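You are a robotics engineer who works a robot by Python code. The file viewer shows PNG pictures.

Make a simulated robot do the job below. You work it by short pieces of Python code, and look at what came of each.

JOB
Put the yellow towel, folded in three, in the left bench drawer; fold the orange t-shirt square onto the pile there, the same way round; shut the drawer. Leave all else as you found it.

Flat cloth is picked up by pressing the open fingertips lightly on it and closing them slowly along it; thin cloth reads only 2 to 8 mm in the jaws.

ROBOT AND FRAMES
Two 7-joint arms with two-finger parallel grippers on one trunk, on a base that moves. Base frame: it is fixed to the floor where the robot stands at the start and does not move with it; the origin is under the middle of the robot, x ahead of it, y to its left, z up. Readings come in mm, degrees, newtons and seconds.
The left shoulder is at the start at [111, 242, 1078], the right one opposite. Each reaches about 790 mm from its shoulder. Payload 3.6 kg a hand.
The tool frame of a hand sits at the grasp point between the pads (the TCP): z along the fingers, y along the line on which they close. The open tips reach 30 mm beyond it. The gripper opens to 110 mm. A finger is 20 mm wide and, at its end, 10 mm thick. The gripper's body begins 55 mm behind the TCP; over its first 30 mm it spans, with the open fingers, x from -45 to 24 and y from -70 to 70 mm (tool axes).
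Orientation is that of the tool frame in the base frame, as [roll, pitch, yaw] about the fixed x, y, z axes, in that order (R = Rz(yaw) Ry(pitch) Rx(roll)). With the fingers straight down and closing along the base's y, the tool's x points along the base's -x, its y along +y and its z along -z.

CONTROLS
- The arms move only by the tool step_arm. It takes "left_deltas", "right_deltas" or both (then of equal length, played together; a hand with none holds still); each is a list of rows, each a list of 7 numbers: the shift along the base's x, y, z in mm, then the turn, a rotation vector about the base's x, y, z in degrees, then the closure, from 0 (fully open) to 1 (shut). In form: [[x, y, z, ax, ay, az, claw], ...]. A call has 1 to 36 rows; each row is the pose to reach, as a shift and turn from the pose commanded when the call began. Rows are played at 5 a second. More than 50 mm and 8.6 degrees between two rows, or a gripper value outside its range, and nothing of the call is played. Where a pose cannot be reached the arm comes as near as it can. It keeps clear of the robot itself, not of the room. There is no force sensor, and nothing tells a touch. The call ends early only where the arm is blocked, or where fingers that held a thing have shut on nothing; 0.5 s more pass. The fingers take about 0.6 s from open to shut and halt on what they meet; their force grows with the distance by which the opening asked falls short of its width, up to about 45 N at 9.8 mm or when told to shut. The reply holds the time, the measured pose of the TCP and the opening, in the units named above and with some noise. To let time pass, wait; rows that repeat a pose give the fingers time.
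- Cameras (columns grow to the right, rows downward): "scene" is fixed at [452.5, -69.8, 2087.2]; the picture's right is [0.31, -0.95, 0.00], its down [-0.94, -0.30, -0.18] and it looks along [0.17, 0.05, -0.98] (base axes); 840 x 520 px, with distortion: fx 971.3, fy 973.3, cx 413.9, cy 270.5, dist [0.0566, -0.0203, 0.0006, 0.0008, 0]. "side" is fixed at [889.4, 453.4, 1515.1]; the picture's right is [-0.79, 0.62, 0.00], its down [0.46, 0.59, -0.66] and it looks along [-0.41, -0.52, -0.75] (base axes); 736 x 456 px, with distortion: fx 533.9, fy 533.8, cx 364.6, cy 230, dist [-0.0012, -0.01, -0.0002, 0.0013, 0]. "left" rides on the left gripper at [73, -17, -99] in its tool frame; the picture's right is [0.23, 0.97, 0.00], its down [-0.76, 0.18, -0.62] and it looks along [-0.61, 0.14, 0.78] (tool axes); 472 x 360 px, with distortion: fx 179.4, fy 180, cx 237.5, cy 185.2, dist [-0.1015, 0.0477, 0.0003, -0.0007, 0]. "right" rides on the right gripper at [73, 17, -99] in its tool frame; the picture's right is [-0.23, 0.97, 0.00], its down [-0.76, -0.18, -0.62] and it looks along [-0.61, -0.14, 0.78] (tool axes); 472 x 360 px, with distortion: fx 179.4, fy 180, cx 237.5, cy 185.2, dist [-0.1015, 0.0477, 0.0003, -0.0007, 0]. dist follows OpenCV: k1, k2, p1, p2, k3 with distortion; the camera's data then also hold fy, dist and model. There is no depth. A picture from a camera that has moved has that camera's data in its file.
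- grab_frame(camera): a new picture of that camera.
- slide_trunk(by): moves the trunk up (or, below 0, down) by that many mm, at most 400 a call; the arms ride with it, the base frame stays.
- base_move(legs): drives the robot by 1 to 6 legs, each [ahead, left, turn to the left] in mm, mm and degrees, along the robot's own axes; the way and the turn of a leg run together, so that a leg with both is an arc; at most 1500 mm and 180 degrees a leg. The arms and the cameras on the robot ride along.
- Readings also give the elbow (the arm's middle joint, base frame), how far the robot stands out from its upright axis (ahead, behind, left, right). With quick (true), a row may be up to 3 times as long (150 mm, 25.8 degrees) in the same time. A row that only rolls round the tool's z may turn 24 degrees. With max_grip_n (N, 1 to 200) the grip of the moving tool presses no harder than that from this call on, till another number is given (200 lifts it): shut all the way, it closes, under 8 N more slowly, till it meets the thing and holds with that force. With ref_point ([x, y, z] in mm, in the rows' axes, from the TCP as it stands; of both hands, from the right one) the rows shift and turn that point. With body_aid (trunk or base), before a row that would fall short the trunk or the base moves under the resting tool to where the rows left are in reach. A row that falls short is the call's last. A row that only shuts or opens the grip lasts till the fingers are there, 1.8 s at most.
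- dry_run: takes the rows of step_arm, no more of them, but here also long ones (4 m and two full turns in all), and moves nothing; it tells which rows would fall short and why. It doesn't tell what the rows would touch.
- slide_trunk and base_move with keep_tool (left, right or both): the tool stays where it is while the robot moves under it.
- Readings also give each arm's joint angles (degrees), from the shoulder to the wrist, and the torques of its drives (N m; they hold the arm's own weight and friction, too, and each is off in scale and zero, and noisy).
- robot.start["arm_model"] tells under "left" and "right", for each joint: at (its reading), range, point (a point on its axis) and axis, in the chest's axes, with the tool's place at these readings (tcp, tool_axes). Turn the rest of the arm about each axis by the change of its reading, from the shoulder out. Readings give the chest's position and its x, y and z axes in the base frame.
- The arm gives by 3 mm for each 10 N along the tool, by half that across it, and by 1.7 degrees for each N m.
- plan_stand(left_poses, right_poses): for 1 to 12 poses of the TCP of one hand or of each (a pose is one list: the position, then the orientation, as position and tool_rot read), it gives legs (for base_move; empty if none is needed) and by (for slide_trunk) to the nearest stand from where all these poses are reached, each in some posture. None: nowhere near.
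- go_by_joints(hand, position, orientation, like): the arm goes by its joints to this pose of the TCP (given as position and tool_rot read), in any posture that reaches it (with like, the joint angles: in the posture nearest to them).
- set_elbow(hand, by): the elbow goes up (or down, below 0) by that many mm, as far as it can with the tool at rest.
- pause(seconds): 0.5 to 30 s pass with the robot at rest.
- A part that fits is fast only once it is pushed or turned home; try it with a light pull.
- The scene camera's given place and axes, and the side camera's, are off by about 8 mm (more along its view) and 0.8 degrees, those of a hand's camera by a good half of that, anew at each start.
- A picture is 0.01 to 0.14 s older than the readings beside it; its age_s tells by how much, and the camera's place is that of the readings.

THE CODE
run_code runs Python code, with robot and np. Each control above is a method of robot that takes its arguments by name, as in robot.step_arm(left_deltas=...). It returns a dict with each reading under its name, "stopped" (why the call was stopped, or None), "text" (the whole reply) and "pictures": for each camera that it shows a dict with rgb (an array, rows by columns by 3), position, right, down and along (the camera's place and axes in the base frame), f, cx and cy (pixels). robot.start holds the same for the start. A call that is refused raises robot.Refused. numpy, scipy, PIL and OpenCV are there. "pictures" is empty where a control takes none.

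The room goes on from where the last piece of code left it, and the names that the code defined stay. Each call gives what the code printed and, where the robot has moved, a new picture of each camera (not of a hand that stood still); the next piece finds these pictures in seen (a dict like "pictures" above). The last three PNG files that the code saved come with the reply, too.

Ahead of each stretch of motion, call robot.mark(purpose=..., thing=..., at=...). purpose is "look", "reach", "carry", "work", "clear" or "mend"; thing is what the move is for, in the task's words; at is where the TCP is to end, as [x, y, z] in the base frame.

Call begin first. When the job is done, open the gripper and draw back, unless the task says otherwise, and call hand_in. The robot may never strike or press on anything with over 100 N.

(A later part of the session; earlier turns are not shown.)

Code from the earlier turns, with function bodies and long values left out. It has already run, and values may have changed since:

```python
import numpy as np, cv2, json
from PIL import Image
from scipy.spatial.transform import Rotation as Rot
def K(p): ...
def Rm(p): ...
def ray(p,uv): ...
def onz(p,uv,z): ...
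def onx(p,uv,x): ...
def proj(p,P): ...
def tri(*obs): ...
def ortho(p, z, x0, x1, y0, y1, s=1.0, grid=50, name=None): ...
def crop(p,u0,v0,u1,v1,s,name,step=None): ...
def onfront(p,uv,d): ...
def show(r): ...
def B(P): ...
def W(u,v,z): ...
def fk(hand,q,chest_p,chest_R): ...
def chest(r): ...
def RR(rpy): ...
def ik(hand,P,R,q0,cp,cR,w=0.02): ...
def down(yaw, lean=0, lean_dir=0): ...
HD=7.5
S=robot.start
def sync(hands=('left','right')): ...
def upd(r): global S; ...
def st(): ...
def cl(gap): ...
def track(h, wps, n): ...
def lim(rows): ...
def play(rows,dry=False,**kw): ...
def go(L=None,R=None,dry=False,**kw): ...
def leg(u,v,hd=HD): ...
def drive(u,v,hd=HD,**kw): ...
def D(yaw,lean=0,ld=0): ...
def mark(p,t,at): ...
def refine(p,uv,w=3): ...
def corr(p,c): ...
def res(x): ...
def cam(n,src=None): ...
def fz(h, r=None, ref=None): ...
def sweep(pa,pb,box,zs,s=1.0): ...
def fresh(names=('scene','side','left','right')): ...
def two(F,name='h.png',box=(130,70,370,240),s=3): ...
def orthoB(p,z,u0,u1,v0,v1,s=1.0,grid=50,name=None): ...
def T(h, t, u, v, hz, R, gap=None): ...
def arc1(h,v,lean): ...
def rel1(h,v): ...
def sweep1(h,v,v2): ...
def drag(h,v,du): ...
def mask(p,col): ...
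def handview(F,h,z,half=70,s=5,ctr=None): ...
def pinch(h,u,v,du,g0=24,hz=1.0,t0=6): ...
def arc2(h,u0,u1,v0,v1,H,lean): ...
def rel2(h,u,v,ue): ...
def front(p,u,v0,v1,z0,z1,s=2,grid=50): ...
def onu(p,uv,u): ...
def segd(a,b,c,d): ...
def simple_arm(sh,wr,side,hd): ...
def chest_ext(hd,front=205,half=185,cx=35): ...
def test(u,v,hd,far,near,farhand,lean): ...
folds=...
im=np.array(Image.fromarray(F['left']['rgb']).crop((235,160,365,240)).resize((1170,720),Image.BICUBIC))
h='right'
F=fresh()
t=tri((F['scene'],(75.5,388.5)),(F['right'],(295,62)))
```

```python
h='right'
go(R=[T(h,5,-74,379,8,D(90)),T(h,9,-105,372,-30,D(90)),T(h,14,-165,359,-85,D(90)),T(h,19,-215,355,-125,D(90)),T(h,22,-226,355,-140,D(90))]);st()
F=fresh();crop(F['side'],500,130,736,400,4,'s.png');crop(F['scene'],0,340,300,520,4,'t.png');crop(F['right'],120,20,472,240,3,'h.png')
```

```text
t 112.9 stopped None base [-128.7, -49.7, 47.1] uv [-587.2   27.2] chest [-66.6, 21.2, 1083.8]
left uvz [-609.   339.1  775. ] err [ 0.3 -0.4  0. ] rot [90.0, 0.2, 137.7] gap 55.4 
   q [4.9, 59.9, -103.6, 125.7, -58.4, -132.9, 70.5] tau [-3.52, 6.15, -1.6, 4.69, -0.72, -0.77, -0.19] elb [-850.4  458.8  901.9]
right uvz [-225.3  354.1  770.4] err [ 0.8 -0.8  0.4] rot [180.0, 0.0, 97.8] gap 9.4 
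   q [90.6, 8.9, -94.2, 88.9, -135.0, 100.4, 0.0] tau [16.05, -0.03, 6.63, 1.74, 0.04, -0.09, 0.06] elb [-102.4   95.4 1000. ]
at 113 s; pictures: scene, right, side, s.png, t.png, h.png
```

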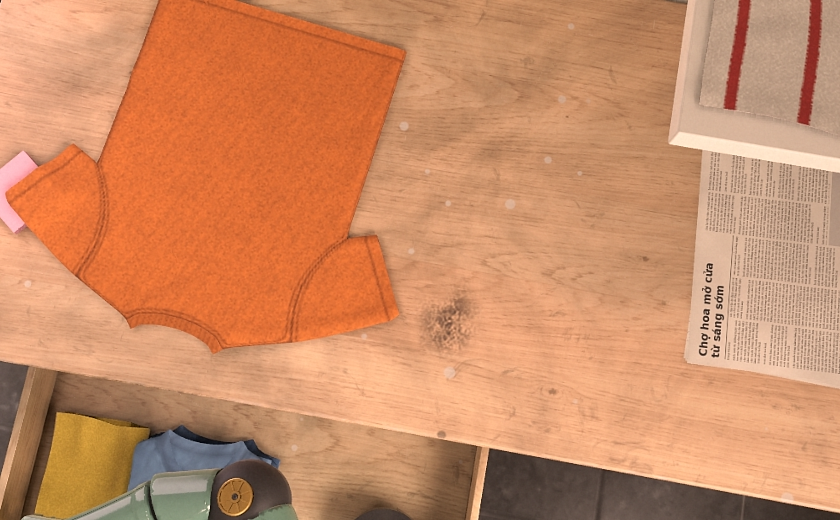

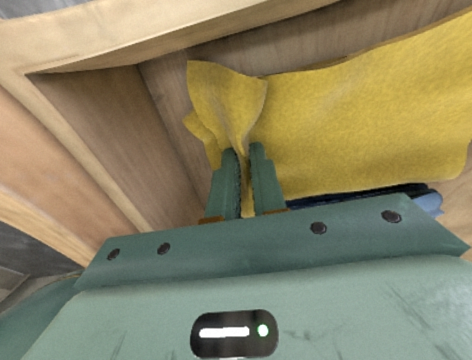

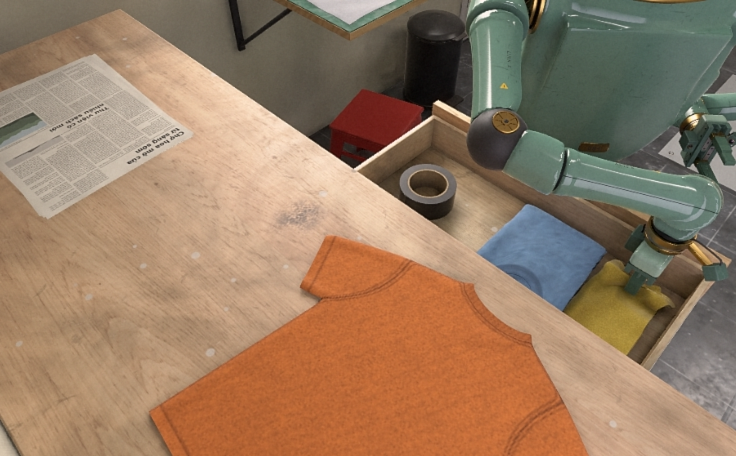

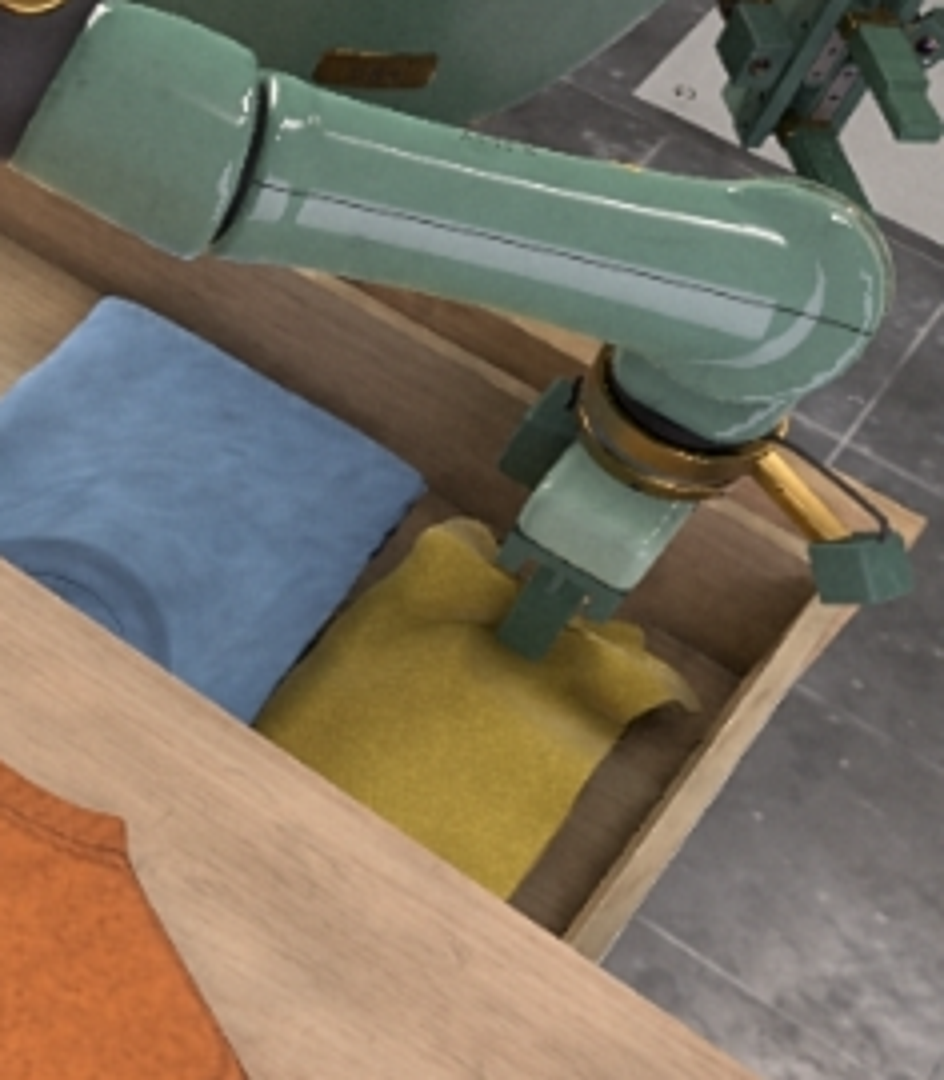

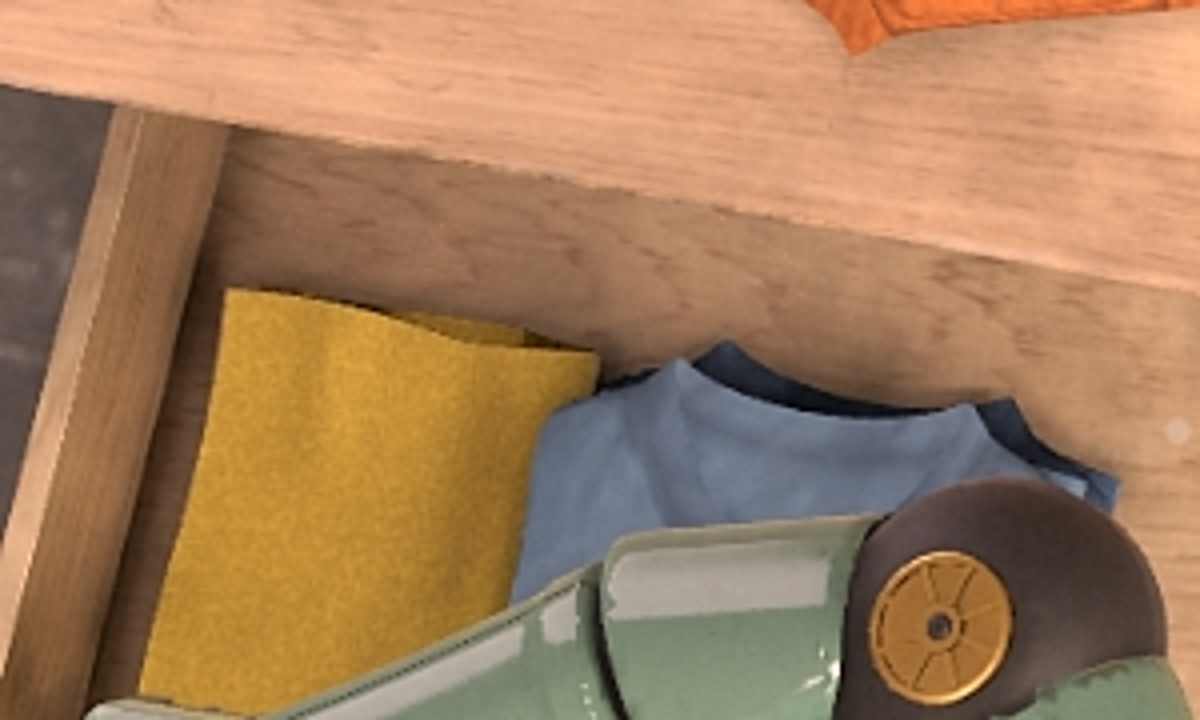

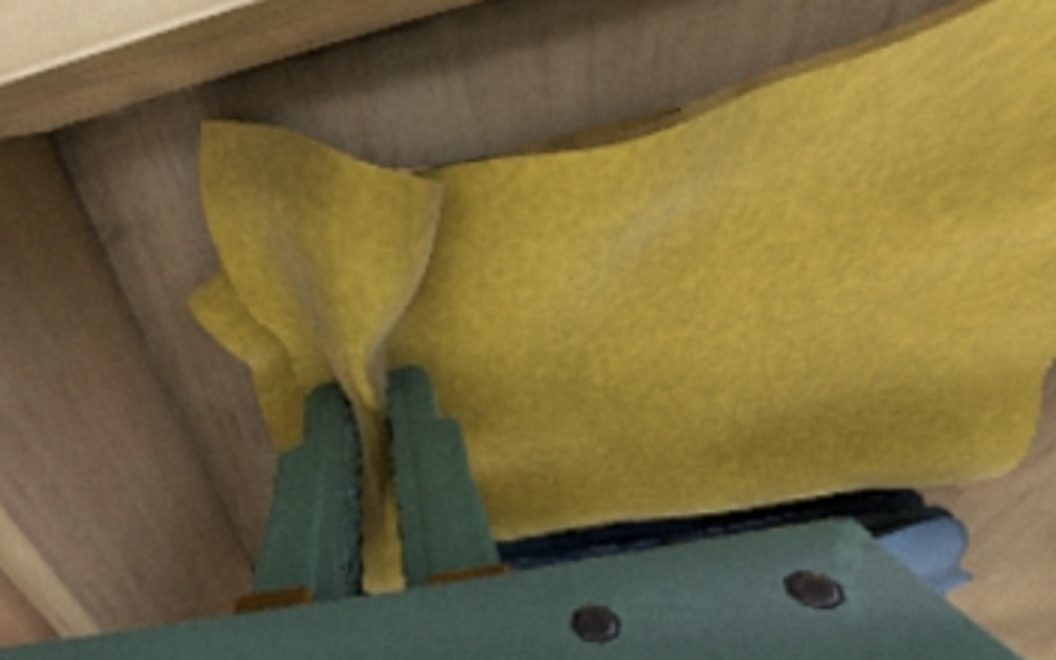

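```python
h='right'
mark('clear','yellow towel',W(-240,360,880))
go(R=[T(h,3,-227,360,-147,D(90),0),T(h,4,-228,360,-147,D(90),14),T(h,10,-234,360,-147,D(90),58),T(h,13,-235,360,-115,D(90),58),T(h,19,-250,360,-28,D(90),50)]);st()
F=fresh();crop(F['side'],500,130,736,400,4,'s.png');crop(F['right'],120,20,472,240,3,'h.png');orthoB(F['right'],733,-340,20,200,480,2.5,name='o.png');
```

```text
t 117.7 stopped None base [-128.7, -49.7, 47.1] uv [-587.2   27.2] chest [-66.6, 21.2, 1083.8]
left uvz [-609.   339.2  775.1] err [ 0.3 -0.3  0.1] rot [90.0, 0.2, 137.7] gap 55.4 
   q [4.9, 59.9, -103.6, 125.7, -58.4, -132.9, 70.5] tau [-3.69, 6.34, -1.43, 4.54, -0.71, -0.76, -0.14] elb [-850.4  458.8  901.9]
right uvz [-249.6  359.9  881.4] err [ 0.5 -0.1 -0.6] rot [-180.0, 0.1, 97.4] gap 49.9 
   q [102.9, 6.7, -89.2, 93.4, -127.6, 110.6, 0.9] tau [15.96, 0.07, 6.97, -0.29, -0.09, -0.15, -0.08] elb [-101.4  111.2 1069. ]
at 118 s; pictures: scene, right, side, s.png, h.png, o.png
```

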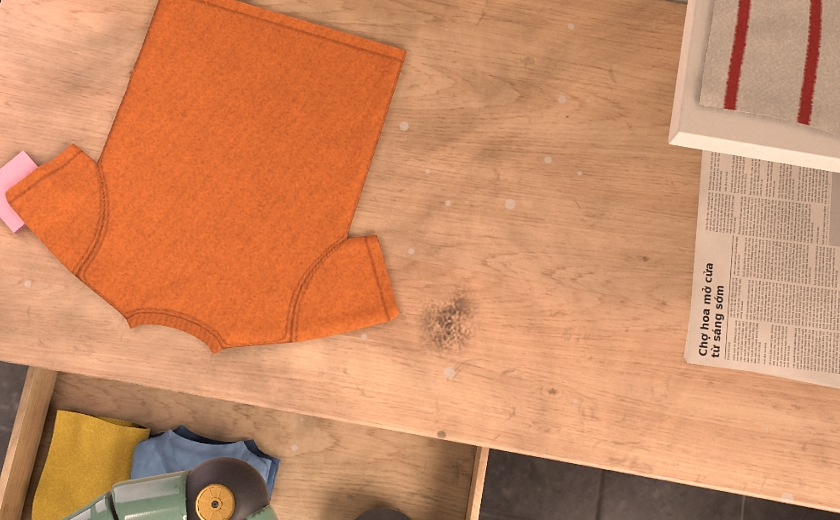

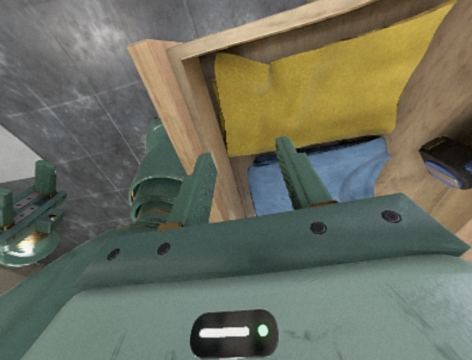

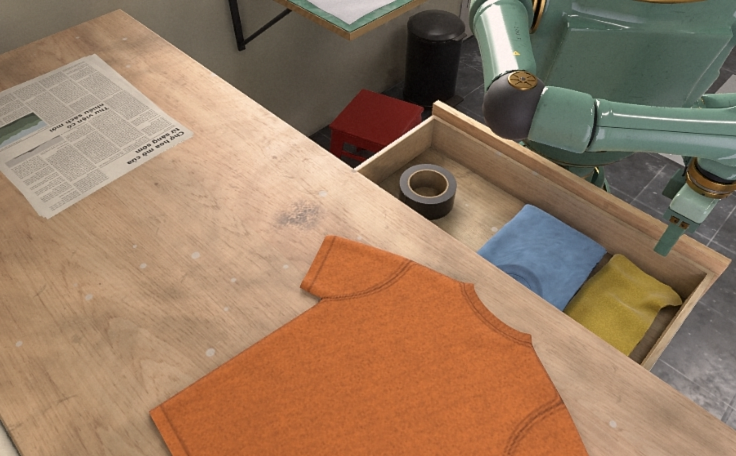

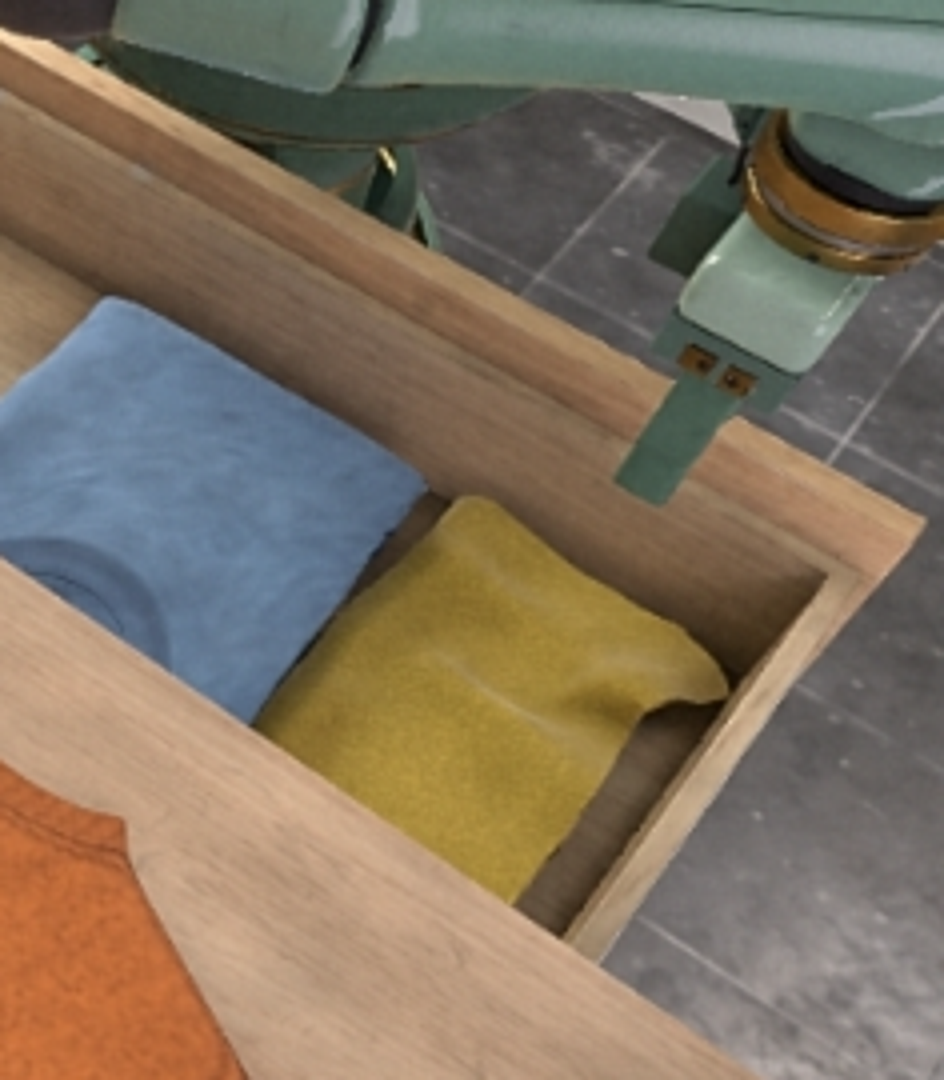

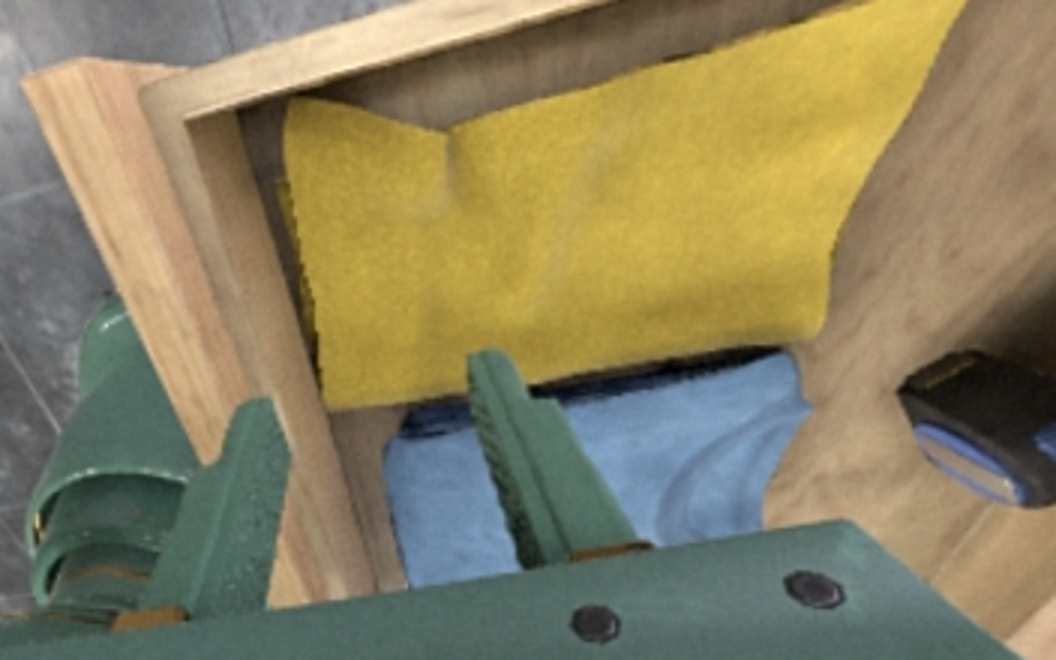

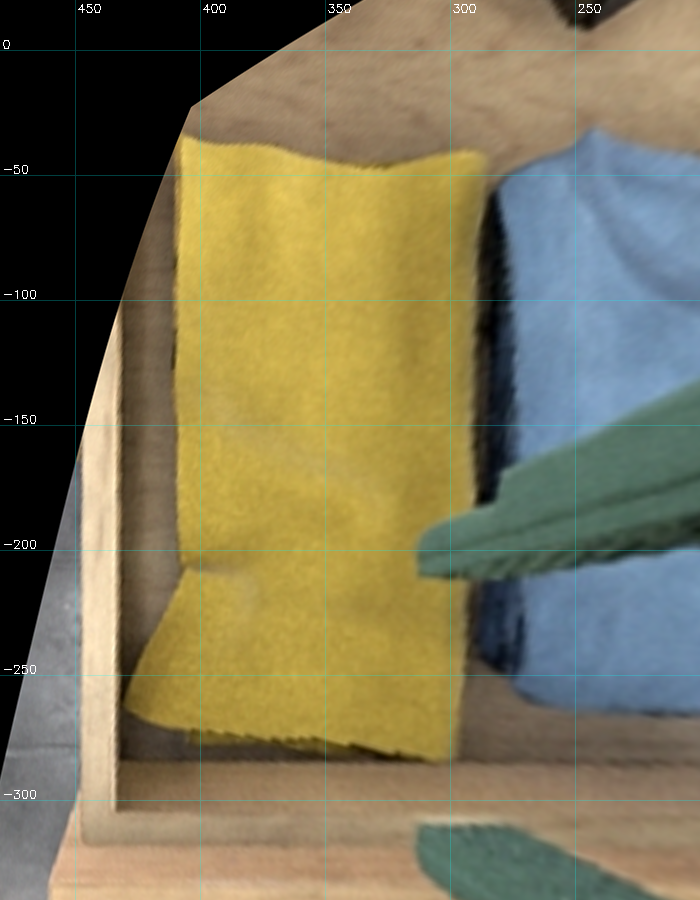

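```python
print(B(onz(F['right'],[(127.3,46),(146,39.5),(190,170)],822)),B(onz(F['right'],[(167,49),(182,60)],800)))
def RB(a,l,z,pose=None):
    x,y,hd=pose or S['robot x, y, heading'];t=np.radians(hd)
    return np.array([x+a*np.cos(t)-l*np.sin(t),y+a*np.sin(t)+l*np.cos(t),z])
def DR(yaw,lean=0,ld=0):
    hd=S['robot x, y, heading'][2];return down(yaw+hd,lean,ld+hd)
def chest_at(u,v,hd):
    a=hd+HD;c=W(u,v,0);Rz=Rot.from_euler('z',a,degrees=True).as_matrix()
    return c+Rz@np.array([92.9,0,1083.1]),Rz@np.array(robot.start['chest axes']).T
def simpath(stand,pl,pr,ql,qr):
    cp,cR=chest_at(*stand);ql=np.array(ql,float);qr=np.array(qr,float)
    for (Pl,Rl),(Pr,Rr) in zip(pl,pr):
        Pl=np.array(Pl,float)-Rl.apply([0,0,30]);Pr=np.array(Pr,float)-Rr.apply([0,0,30])
        ql,el=ik('left',Pl,Rl,ql,cp,cR);qr,er=ik('right',Pr,Rr,qr,cp,cR)
        a=fk('left',ql,cp,cR)[2];b=fk('right',qr,cp,cR)[2]
        A=[(a[1],a[3]),(a[3],a[5]),(a[5],Pl)];N=[(b[1],b[3]),(b[3],b[5]),(b[5],Pr)]
        print(ql.round(0),round(el),qr.round(0),round(er),'sep',round(min(segd(*p,*q) for p in A for q in N)),'elbz',round(a[3][2]),round(b[3][2]))
qL=[108,33,-76,134,146,-123,90];qR=[113,13,-97,57,-115,110,10]
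for stand,k in(((-268,-60,40),'R'),((-268,150,40),'L')):
    far,near=folds[k];print(k)
    simpath(stand,[(p,down(180)) for p in near],[(p,down(0,15,0)) for p in far],qL,qR)
```

```text
[[-313.2  448.4  822. ]
 [-298.5  448.5  822. ]
 [-309.9  340.1  822. ]] [[-293.8  441.9  800. ]
 [-285.   432.   800. ]]
R
[ 111.  -23.  -90.   78.  129. -106.   87.] 16 [ 111.   51.  -97.   82. -133.  104.   46.] 0 sep 208 elbz 1108 1100
[ 122.  -11.  -84.   71.  147. -121.   77.] 0 [ 116.   41.  -97.   70. -132.  109.   41.] 0 sep 237 elbz 1172 1126
[ 107.    2.  -86.   70.  129. -116.   60.] 0 [ 111.   31.  -96.   57. -131.  104.   42.] 0 sep 264 elbz 1091 1104
L
[ 102.   -6.  -79.   63.  124. -122.   63.] 0 [ 110.   33.  -98.   55. -128.  100.   39.] 0 sep 258 elbz 1066 1102
[ 120.  -19.  -79.   60.  145. -127.   79.] 0 [ 118.   43. -100.   68. -129.  107.   38.] 0 sep 227 elbz 1157 1129
[ 113.  -23.  -90.   76.  129. -102.   83.] 40 [ 114.   52. -100.   78. -130.  102.   42.] 0 sep 211 elbz 1117 1109
at 118 s; pictures: none, as the robot has not moved
```

```python
def evalstand(stand,k,lean):
    cp,cR=chest_at(*stand);ql=np.array(qL,float);qr=np.array(qR,float);far,near=folds[k];E=0;sep=1e9;j2=99;e4=99
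    near=list(near)+[np.array(near[-1])+[0,35 if k=='R' else -35,0]];far=list(far)+[np.array(far[-1])+[0,35 if k=='R' else -35,0]]
    for Pl,Pr in zip(near,far):
        Rl=down(180);Rr=down(0,lean,0)
        Pl=np.array(Pl,float)-Rl.apply([0,0,30]);Pr=np.array(Pr,float)-Rr.apply([0,0,30])
        ql,el=ik('left',Pl,Rl,ql,cp,cR);qr,er=ik('right',Pr,Rr,qr,cp,cR);E=max(E,el,er)
        a=fk('left',ql,cp,cR)[2];b=fk('right',qr,cp,cR)[2]
        A=[(a[1],a[3]),(a[3],a[5]),(a[5],Pl)];N=[(b[1],b[3]),(b[3],b[5]),(b[5],Pr)]
        sep=min(sep,min(segd(*p,*q) for p in A for q in N));j2=min(j2,ql[1]);e4=min(e4,ql[3],qr[3])
    return round(E),round(sep),round(j2),round(e4)
for k,vs in(('R',(-140,-100,-60,-20)),('L',(40,80,120,160))):
    for hd in(25,32,40):
        print(k,hd,[(v,evalstand((-268,v,hd),k,8)) for v in vs])
```

```text
R 25 [(-140, (97, 131, 6, 11)), (-100, (74, 158, -1, 11)), (-60, (52, 181, -7, 11)), (-20, (31, 181, -14, 11))]
R 32 [(-140, (70, 184, -4, 11)), (-100, (47, 201, -10, 11)), (-60, (25, 197, -16, 11)), (-20, (5, 183, -23, 11))]
R 40 [(-140, (40, 217, -15, 11)), (-100, (18, 209, -21, 11)), (-60, (16, 204, -23, 25)), (-20, (45, 200, -23, 46))]
L 25 [(40, (91, 120, 1, 11)), (80, (69, 82, -6, 2)), (120, (48, 65, -13, 2)), (160, (33, 49, -20, 2))]
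L 32 [(40, (64, 91, -9, 2)), (80, (42, 77, -15, 2)), (120, (44, 61, -22, 2)), (160, (57, 60, -23, 2))]
L 40 [(40, (38, 85, -20, 2)), (80, (54, 81, -23, 2)), (120, (41, 205, -23, 29)), (160, (70, 198, -23, 47))]
at 118 s; pictures: none, as the robot has not moved
```

```python
def evalstand(stand,k,lean,leanL,verbose=False):
    cp,cR=chest_at(*stand);far,near=folds[k];E=[0,0];sep=1e9;j2=99;e4=99
    near=list(near)+[np.array(near[-1])+[0,35 if k=='R' else -35,0]];far=list(far)+[np.array(far[-1])+[0,35 if k=='R' else -35,0]]
    for Pl,Pr in zip(near,far):
        Rl=down(180,leanL,0);Rr=down(0,lean,0)
        Pl=np.array(Pl,float)-Rl.apply([0,0,30]);Pr=np.array(Pr,float)-Rr.apply([0,0,30])
        ql,el=ik('left',Pl,Rl,np.array([110,0,-85,75,130,-115,75.]),cp,cR);qr,er=ik('right',Pr,Rr,np.array([112,40,-97,65,-130,104,42.]),cp,cR);E=[max(E[0],el),max(E[1],er)]
        a=fk('left',ql,cp,cR)[2];b=fk('right',qr,cp,cR)[2]
        A=[(a[1],a[3]),(a[3],a[5]),(a[5],Pl)];N=[(b[1],b[3]),(b[3],b[5]),(b[5],Pr)]
        sep=min(sep,min(segd(*p,*q) for p in A for q in N));j2=min(j2,ql[1]);e4=min(e4,ql[3],qr[3])
    return round(E[0]),round(E[1]),round(sep),round(j2),round(e4)
for lean,leanL in((18,0),(18,15),(25,15)):
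  print('lean',lean,leanL)
  for k,vs in(('R',(-100,-60,-20,20)),('L',(80,120,160,200))):
    for hd in(25,32,40):
        print(k,hd,[(v,evalstand((-265,v,hd),k,lean,leanL)) for v in vs])
```

```text
lean 18 0
R 25 [(-100, (0, 52, 180, 0, 11)), (-60, (0, 29, 188, -7, 11)), (-20, (0, 7, 190, -14, 11)), (20, (0, 0, 182, -21, 38))]
R 32 [(-100, (0, 25, 200, -9, 11)), (-60, (0, 2, 202, -16, 12)), (-20, (0, 0, 191, -23, 43)), (20, (30, 0, 195, -23, 57))]
R 40 [(-100, (0, 0, 212, -20, 28)), (-60, (15, 0, 209, -23, 49)), (-20, (44, 0, 204, -23, 62)), (20, (73, 0, 194, -23, 66))]
L 25 [(80, (0, 45, 152, -5, 11)), (120, (0, 23, 168, -12, 11)), (160, (0, 3, 173, -19, 11)), (200, (16, 0, 174, -23, 40))]
L 32 [(80, (0, 18, 182, -15, 11)), (120, (0, 0, 188, -22, 24)), (160, (24, 0, 189, -23, 46)), (200, (54, 0, 196, -23, 58))]
L 40 [(80, (13, 0, 199, -23, 35)), (120, (40, 0, 211, -23, 52)), (160, (68, 0, 202, -23, 61)), (200, (98, 0, 191, -23, 60))]
lean 18 15
R 25 [(-100, (0, 52, 205, 5, 11)), (-60, (0, 29, 222, -3, 11)), (-20, (0, 7, 205, -10, 11)), (20, (0, 0, 182, -17, 38))]
R 32 [(-100, (0, 25, 236, -4, 11)), (-60, (0, 2, 217, -11, 12)), (-20, (0, 0, 192, -18, 43)), (20, (9, 0, 174, -23, 57))]
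R 40 [(-100, (0, 0, 225, -13, 28)), (-60, (0, 0, 198, -20, 49)), (-20, (17, 0, 184, -23, 62)), (20, (48, 0, 178, -23, 71))]
L 25 [(80, (0, 45, 190, 0, 11)), (120, (0, 23, 204, -7, 11)), (160, (0, 3, 189, -15, 11)), (200, (0, 0, 168, -22, 40))]
L 32 [(80, (0, 18, 220, -9, 11)), (120, (0, 0, 201, -16, 24)), (160, (0, 0, 178, -23, 46)), (200, (31, 0, 179, -23, 58))]
L 40 [(80, (0, 0, 209, -19, 35)), (120, (10, 0, 192, -23, 52)), (160, (41, 0, 187, -23, 63)), (200, (72, 0, 177, -23, 71))]
lean 25 15
R 25 [(-100, (0, 39, 217, 5, 11)), (-60, (0, 15, 226, -3, 11)), (-20, (0, 0, 209, -10, 31)), (20, (0, 0, 186, -17, 50))]
R 32 [(-100, (0, 12, 231, -4, 11)), (-60, (0, 0, 220, -11, 36)), (-20, (0, 0, 195, -18, 54)), (20, (9, 0, 176, -23, 65))]
R 40 [(-100, (0, 0, 226, -13, 42)), (-60, (0, 0, 200, -20, 58)), (-20, (17, 0, 185, -23, 69)), (20, (48, 0, 179, -23, 78))]
L 25 [(80, (0, 32, 177, 0, 11)), (120, (0, 9, 210, -7, 11)), (160, (0, 0, 195, -15, 37)), (200, (0, 0, 173, -22, 52))]
L 32 [(80, (0, 4, 219, -9, 11)), (120, (0, 0, 205, -16, 42)), (160, (0, 0, 182, -23, 56)), (200, (31, 0, 183, -23, 66))]
L 40 [(80, (0, 0, 212, -19, 48)), (120, (10, 0, 194, -23, 61)), (160, (41, 0, 189, -23, 71)), (200, (72, 0, 179, -23, 79))]
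at 118 s; pictures: none, as the robot has not moved
```

```python
h='right'
mark('reach','left bench drawer',W(-312,270,836))
Lw=[(9,RB(400,275,790),DR(90,85,0),45),(16,RB(470,265,850),DR(90,54,0),40)]
Rw=[T(h,9,-312,280,-30,D(90),50),T(h,14,-313,270,-74,D(90),44),T(h,16,-313,270,-74,D(90),44)]
go(L=Lw,R=Rw);st()
F=fresh();crop(F['right'],0,0,472,300,3,'h.png')
```

```text
DRY {'left': (33.3, 6.3), 'right': (16.1, 0.0)} left hand would fall short: row 14, 15, 16 (row 14: joint 4 at its end (1 is at the shoulder); short by 15.0 mm and 6.0 degrees; the last pose is in reach with the trunk moved by 50.0 mm; with body_aid the robot looks for a place from which the rows are in reach)
t 117.7 stopped None base [-128.7, -49.7, 47.1] uv [-587.2   27.2] chest [-66.6, 21.2, 1083.8]
left uvz [-609.   339.2  775.1] err [ 0.3 -0.3  0.1] rot [90.0, 0.2, 137.7] gap 55.4 
   q [4.9, 59.9, -103.6, 125.7, -58.4, -132.9, 70.5] tau [-3.69, 6.34, -1.43, 4.54, -0.71, -0.76, -0.14] elb [-850.4  458.8  901.9]
right uvz [-249.6  359.9  881.4] err [ 0.5 -0.1 -0.6] rot [-180.0, 0.1, 97.4] gap 49.9 
   q [102.9, 6.7, -89.2, 93.4, -127.6, 110.6, 0.9] tau [15.96, 0.07, 6.97, -0.29, -0.09, -0.15, -0.08] elb [-101.4  111.2 1069. ]
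at 118 s; pictures: scene, side, h.png
```

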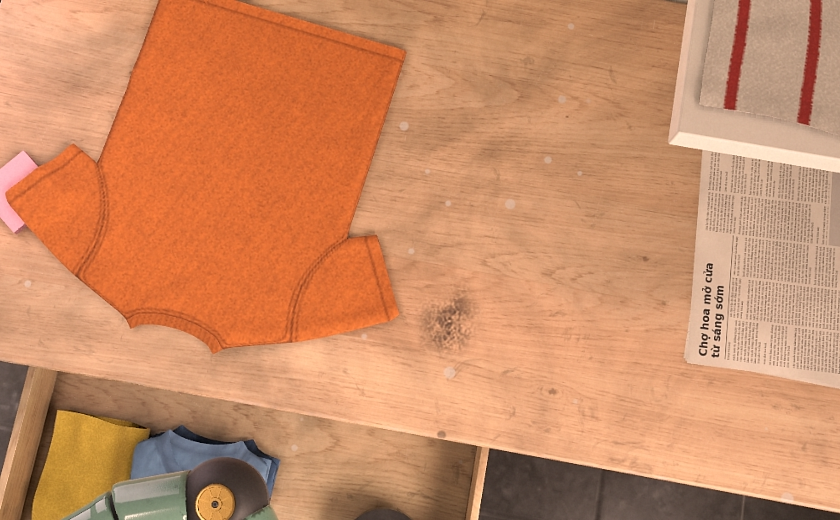

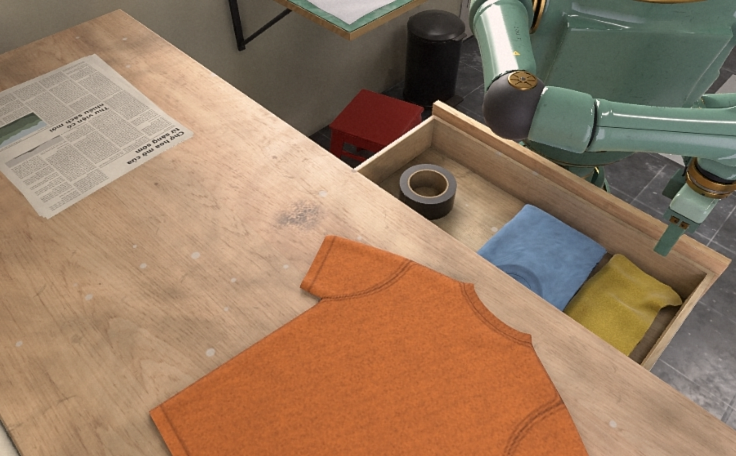

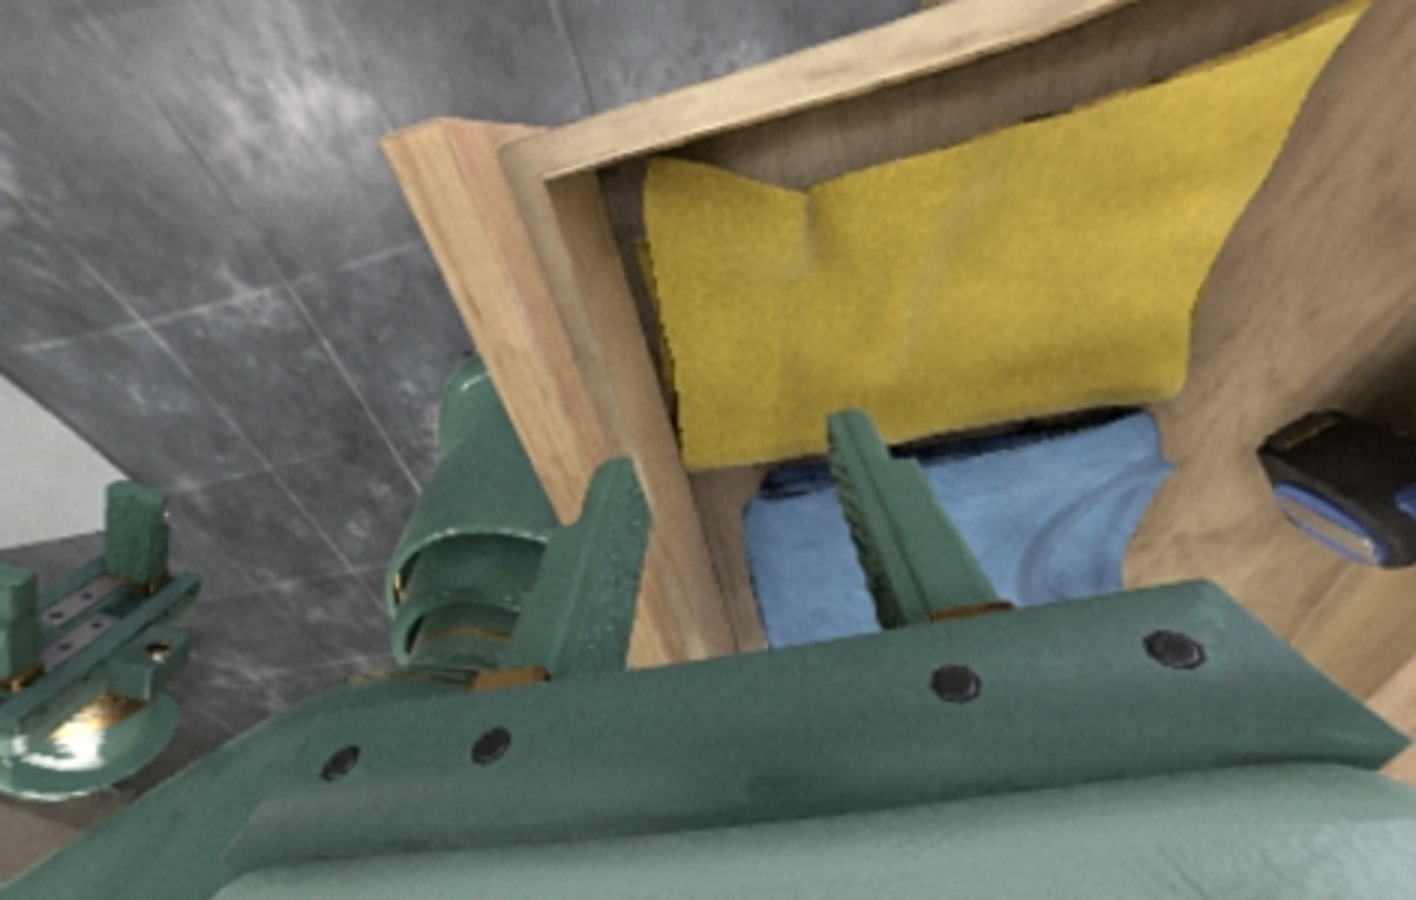

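```python
def tipmarks(F,h,camn,box,s,name):
    p=np.array(S[h+'_position']);R=RR(S[h+'_tool_rot']);g=S[h+'_finger_gap']/2
    uv=proj(F[camn],[p+R.apply([x,y,30]) for x in(10,-10) for y in(-g-10,-g,g,g+10)])
    im=np.array(Image.fromarray(F[camn]['rgb']).crop(box).resize(((box[2]-box[0])*s,(box[3]-box[1])*s),Image.BICUBIC))
    for a in uv: cv2.circle(im,(int((a[0]-box[0]+.5)*s),int((a[1]-box[1]+.5)*s)),3,(255,0,0),-1)
    Image.fromarray(im).save(name)
tipmarks(F,'right','side',(620,190,736,290),8,'s.png')
t=tri((F['right'],(127.3,46)),(F['side'],(731,260)));print(B(t[0]),t[1])
t=tri((F['right'],(182,60)),(F['side'],(706.7,273.3)));print(B(t[0]),t[1])
```

```text
[[-305.8  444.4  836.3]] [2.2, 2.2]
[[-283.4  429.1  806.3]] [2.8, 2.8]
at 118 s; pictures: s.png
```

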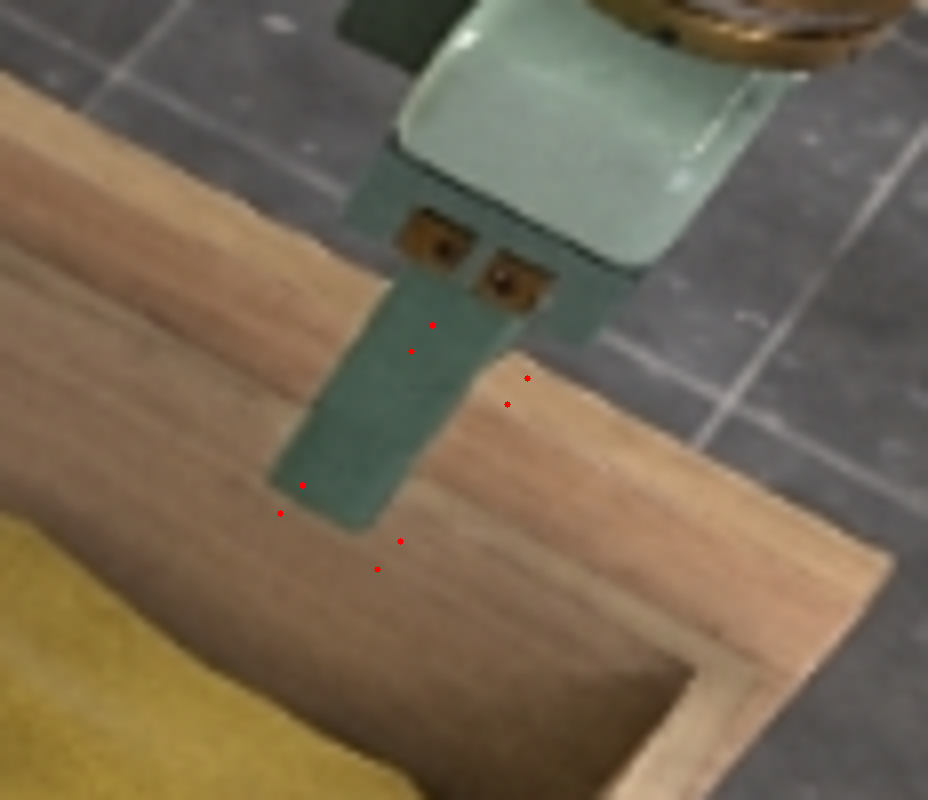

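```python
h='right'
Lw=[(9,RB(430,275,775),DR(90,86,0),45),(16,RB(525,265,830),DR(90,56,0),40)]
Rw=[T(h,9,-305,280,-30,D(90),48),T(h,15,-306,270,-68,D(90),44),T(h,16,-306,270,-68,D(90),44)]
go(L=Lw,R=Rw);st()
F=fresh();crop(F['right'],0,0,472,300,3,'h.png')
```

```text
t 121.3 stopped None base [-128.7, -49.8, 47.1] uv [-587.2   27.1] chest [-66.5, 21.3, 1084.2]
left uvz [-351.1  565.3  829.9] err [ 0.5 -0.7 -0.1] rot [124.0, 0.2, 137.2] gap 40.3 
   q [67.0, 65.5, -80.3, 133.0, 28.1, -79.6, 16.6] tau [8.26, 4.23, 6.41, 2.36, -0.68, -0.14, -0.18] elb [-735.1  576.   988. ]
right uvz [-305.8  270.   841.2] err [ 0.2  0.1 -0.8] rot [-180.0, -0.1, 97.4] gap 44.0 
   q [95.6, 12.7, -91.3, 118.1, -135.6, 111.2, 19.2] tau [14.13, -0.12, 6.91, 1.03, -0.06, -0.05, -0.04] elb [ -86.1   81.7 1030. ]
at 121 s; pictures: scene, right, left, side, h.png
```

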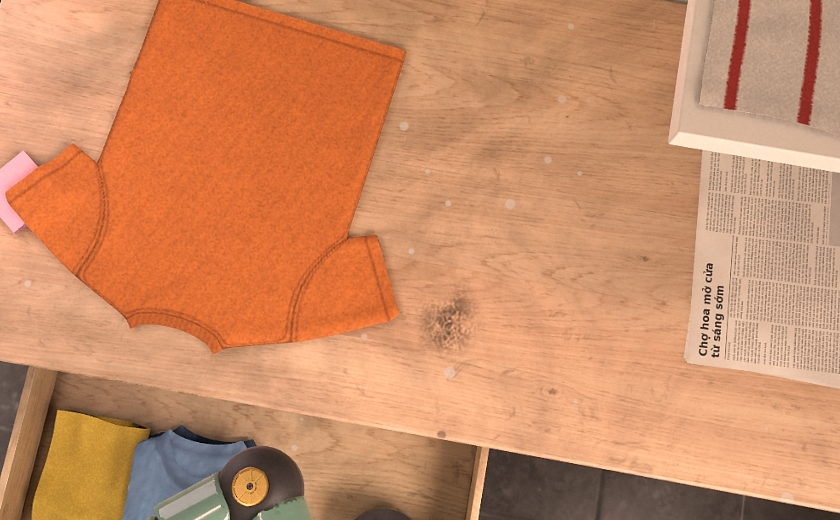

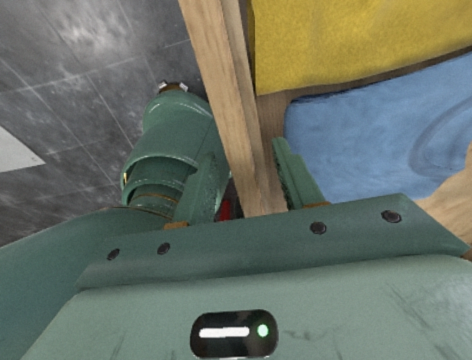

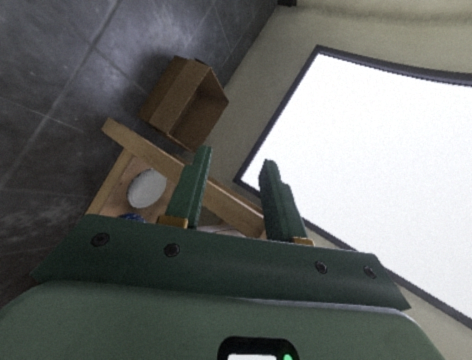

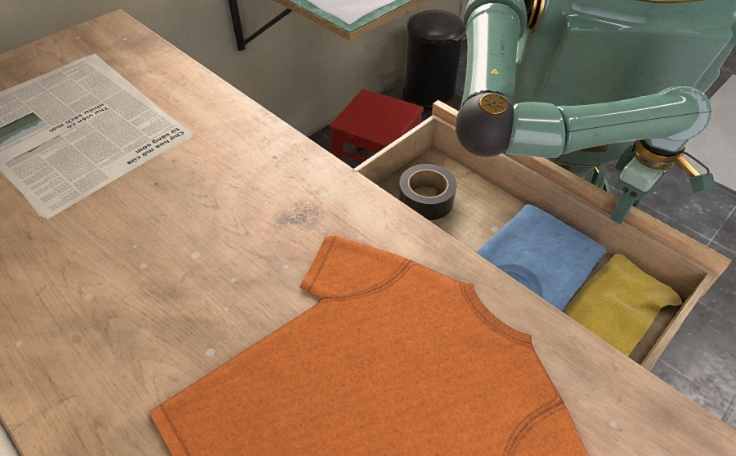

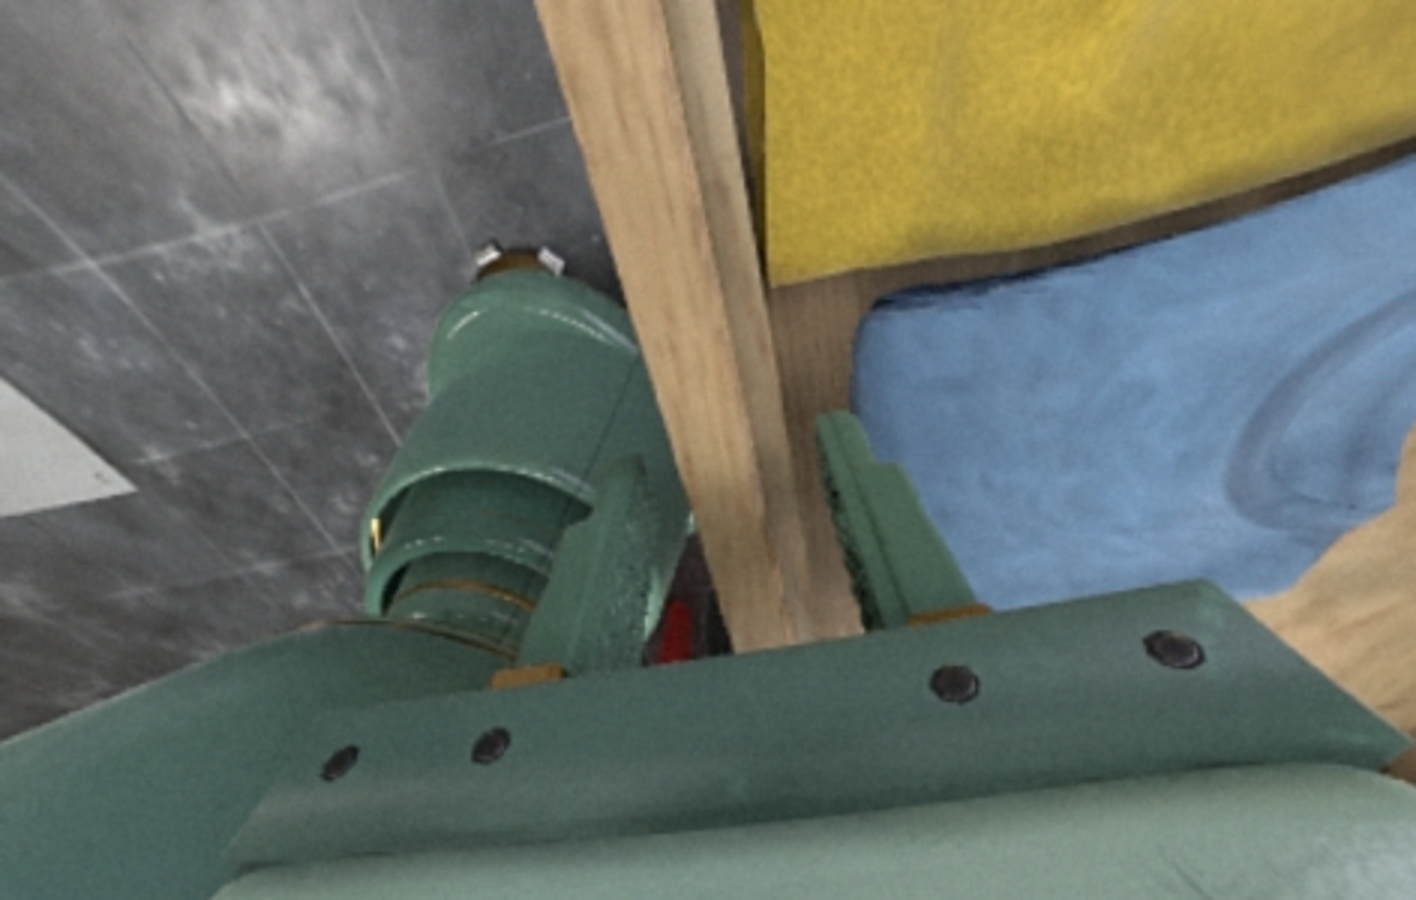

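```python
h='right'
mark('work','left bench drawer',W(-32,270,842))
Lw=[(8,RB(505,230,920),DR(95,28,0),36),(18,RB(430,150,1000),DR(125,8,0),34),(24,RB(420,110,1005),DR(138,12,-40),34)]
Rw=[T(h,3,-303,270,-68,D(90),23),T(h,21,-32,270,-68,D(90),23),T(h,23,-34,270,-66,D(90),26),T(h,30,-38,262,50,D(90),30)]
go(L=Lw,R=Rw);st()
F=fresh();orthoB(F['scene'],822,-200,100,-250,500,1.6,name='o.png');
```

```text
t 127.7 stopped None base [-128.7, -49.7, 47.1] uv [-587.2   27.2] chest [-66.3, 21.3, 1084.0]
left uvz [-332.8  379.6 1005.2] err [0.9 0.2 0.2] rot [179.7, 12.1, -175.1] gap 34.4 
   q [121.4, 39.4, -84.1, 127.4, 134.4, -105.2, 80.1] tau [11.82, -0.51, 6.73, -2.08, -0.02, 0.03, -0.15] elb [-579.4  579.6 1156. ]
right uvz [-37.4 261.3 959.5] err [ 0.7 -0.6 -0.5] rot [-179.8, 0.1, 97.3] gap 29.4 
   q [114.9, 34.3, -92.1, 89.0, -119.6, 115.0, -33.2] tau [17.66, -0.31, 6.86, -1.27, -0.02, -0.03, -0.1] elb [ -42.1  -27.7 1127. ]
at 128 s; pictures: scene, right, left, side, o.png
```

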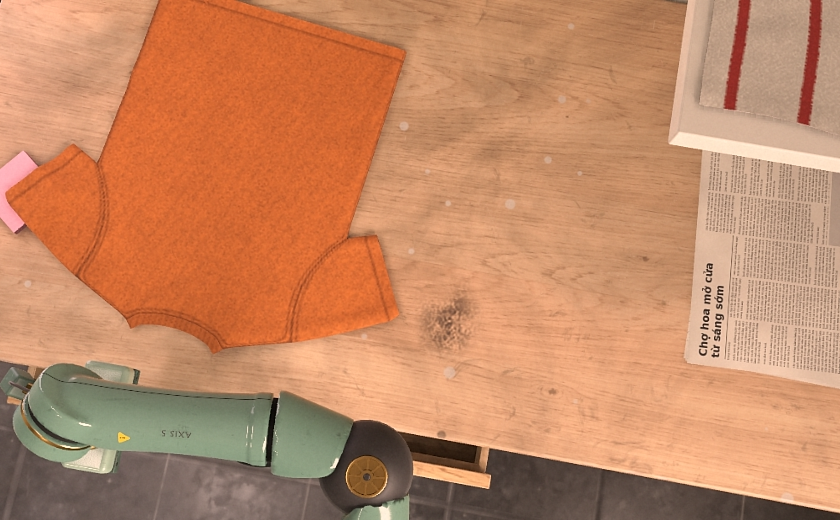

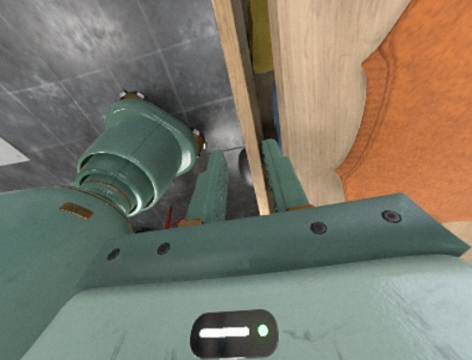

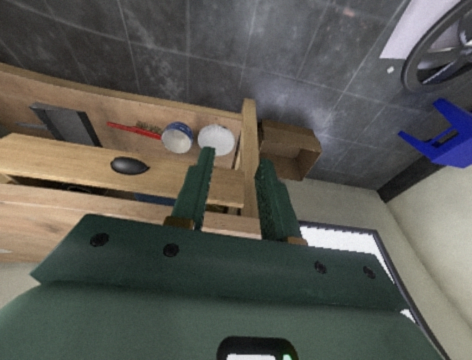

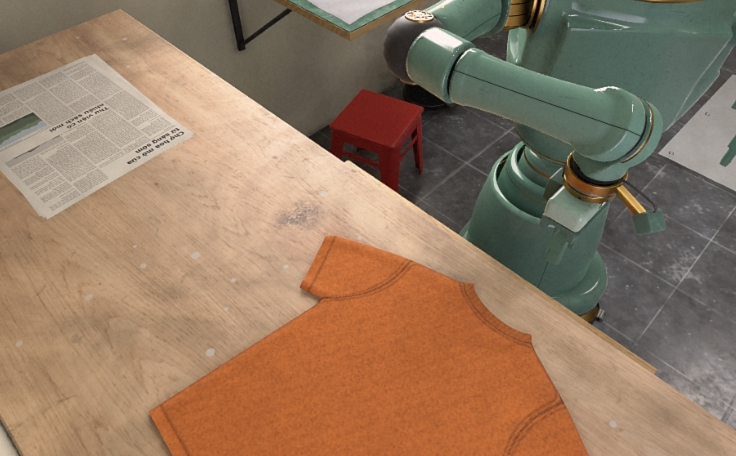

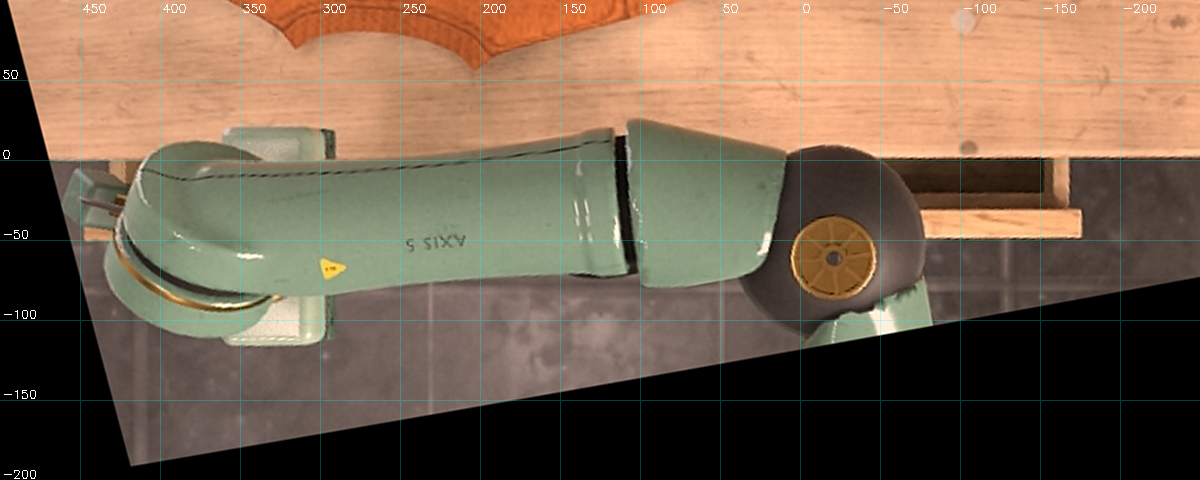

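```python
mark('reach','orange t-shirt',[893,119,913])
drive(-268,-45,HD+33);st()
ZB={'left':882.,'right':880.}
def X(h,t,x,y,hz,R,gap=None):
    return (t,np.array([x,y,ZB[h]+hz])-R.apply([0,0,30]),R,gap)
RL=down(180);RRt=down(0,18,0)
Lw=[X('left',20,615,37,30,RL,32)];Rw=[X('right',20,893,119,30,RRt,32)]
go(L=Lw+[X('left',23,615,37,2,RL),X('left',28,615,160,110,RL),X('left',33,615,267,12,RL),X('left',36,615,340,12,RL)],
   R=Rw+[X('right',23,893,119,4,RRt),X('right',28,893,160,40,RRt),X('right',33,893,195,12,RRt),X('right',36,893,255,12,RRt)],dry=True)
F=fresh();orthoB(F['scene'],822,-200,100,-250,500,1.6,name='o.png');
```

```text
t 131.6 stopped None base [200.0, -70.9, 40.8] uv [-264.1  -36.7] chest [267.4, -13.9, 1084.2]
left uvz [  25.8  278.7 1005.6] err [0. 0. 0.] rot [179.7, 12.1, 178.3] gap 34.4 
   q [121.4, 39.3, -84.2, 127.4, 134.4, -105.2, 80.1] tau [11.31, -0.5, 6.61, -1.93, -0.07, 0.03, -0.19] elb [-195.6  505.9 1157. ]
right uvz [305.9 127.9 959.4] err [0. 0. 0.] rot [-179.8, 0.1, 90.7] gap 29.4 
   q [114.9, 34.2, -92.1, 88.9, -119.6, 115.0, -33.2] tau [17.7, 0.21, 6.92, -0.94, -0.13, -0.07, -0.01] elb [ 267.6 -158.1 1126.9]
DRY {'left': (44.5, 0.9), 'right': (26.5, 6.9)} every row is in reach
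at 132 s; pictures: scene, right, left, side, o.png
```

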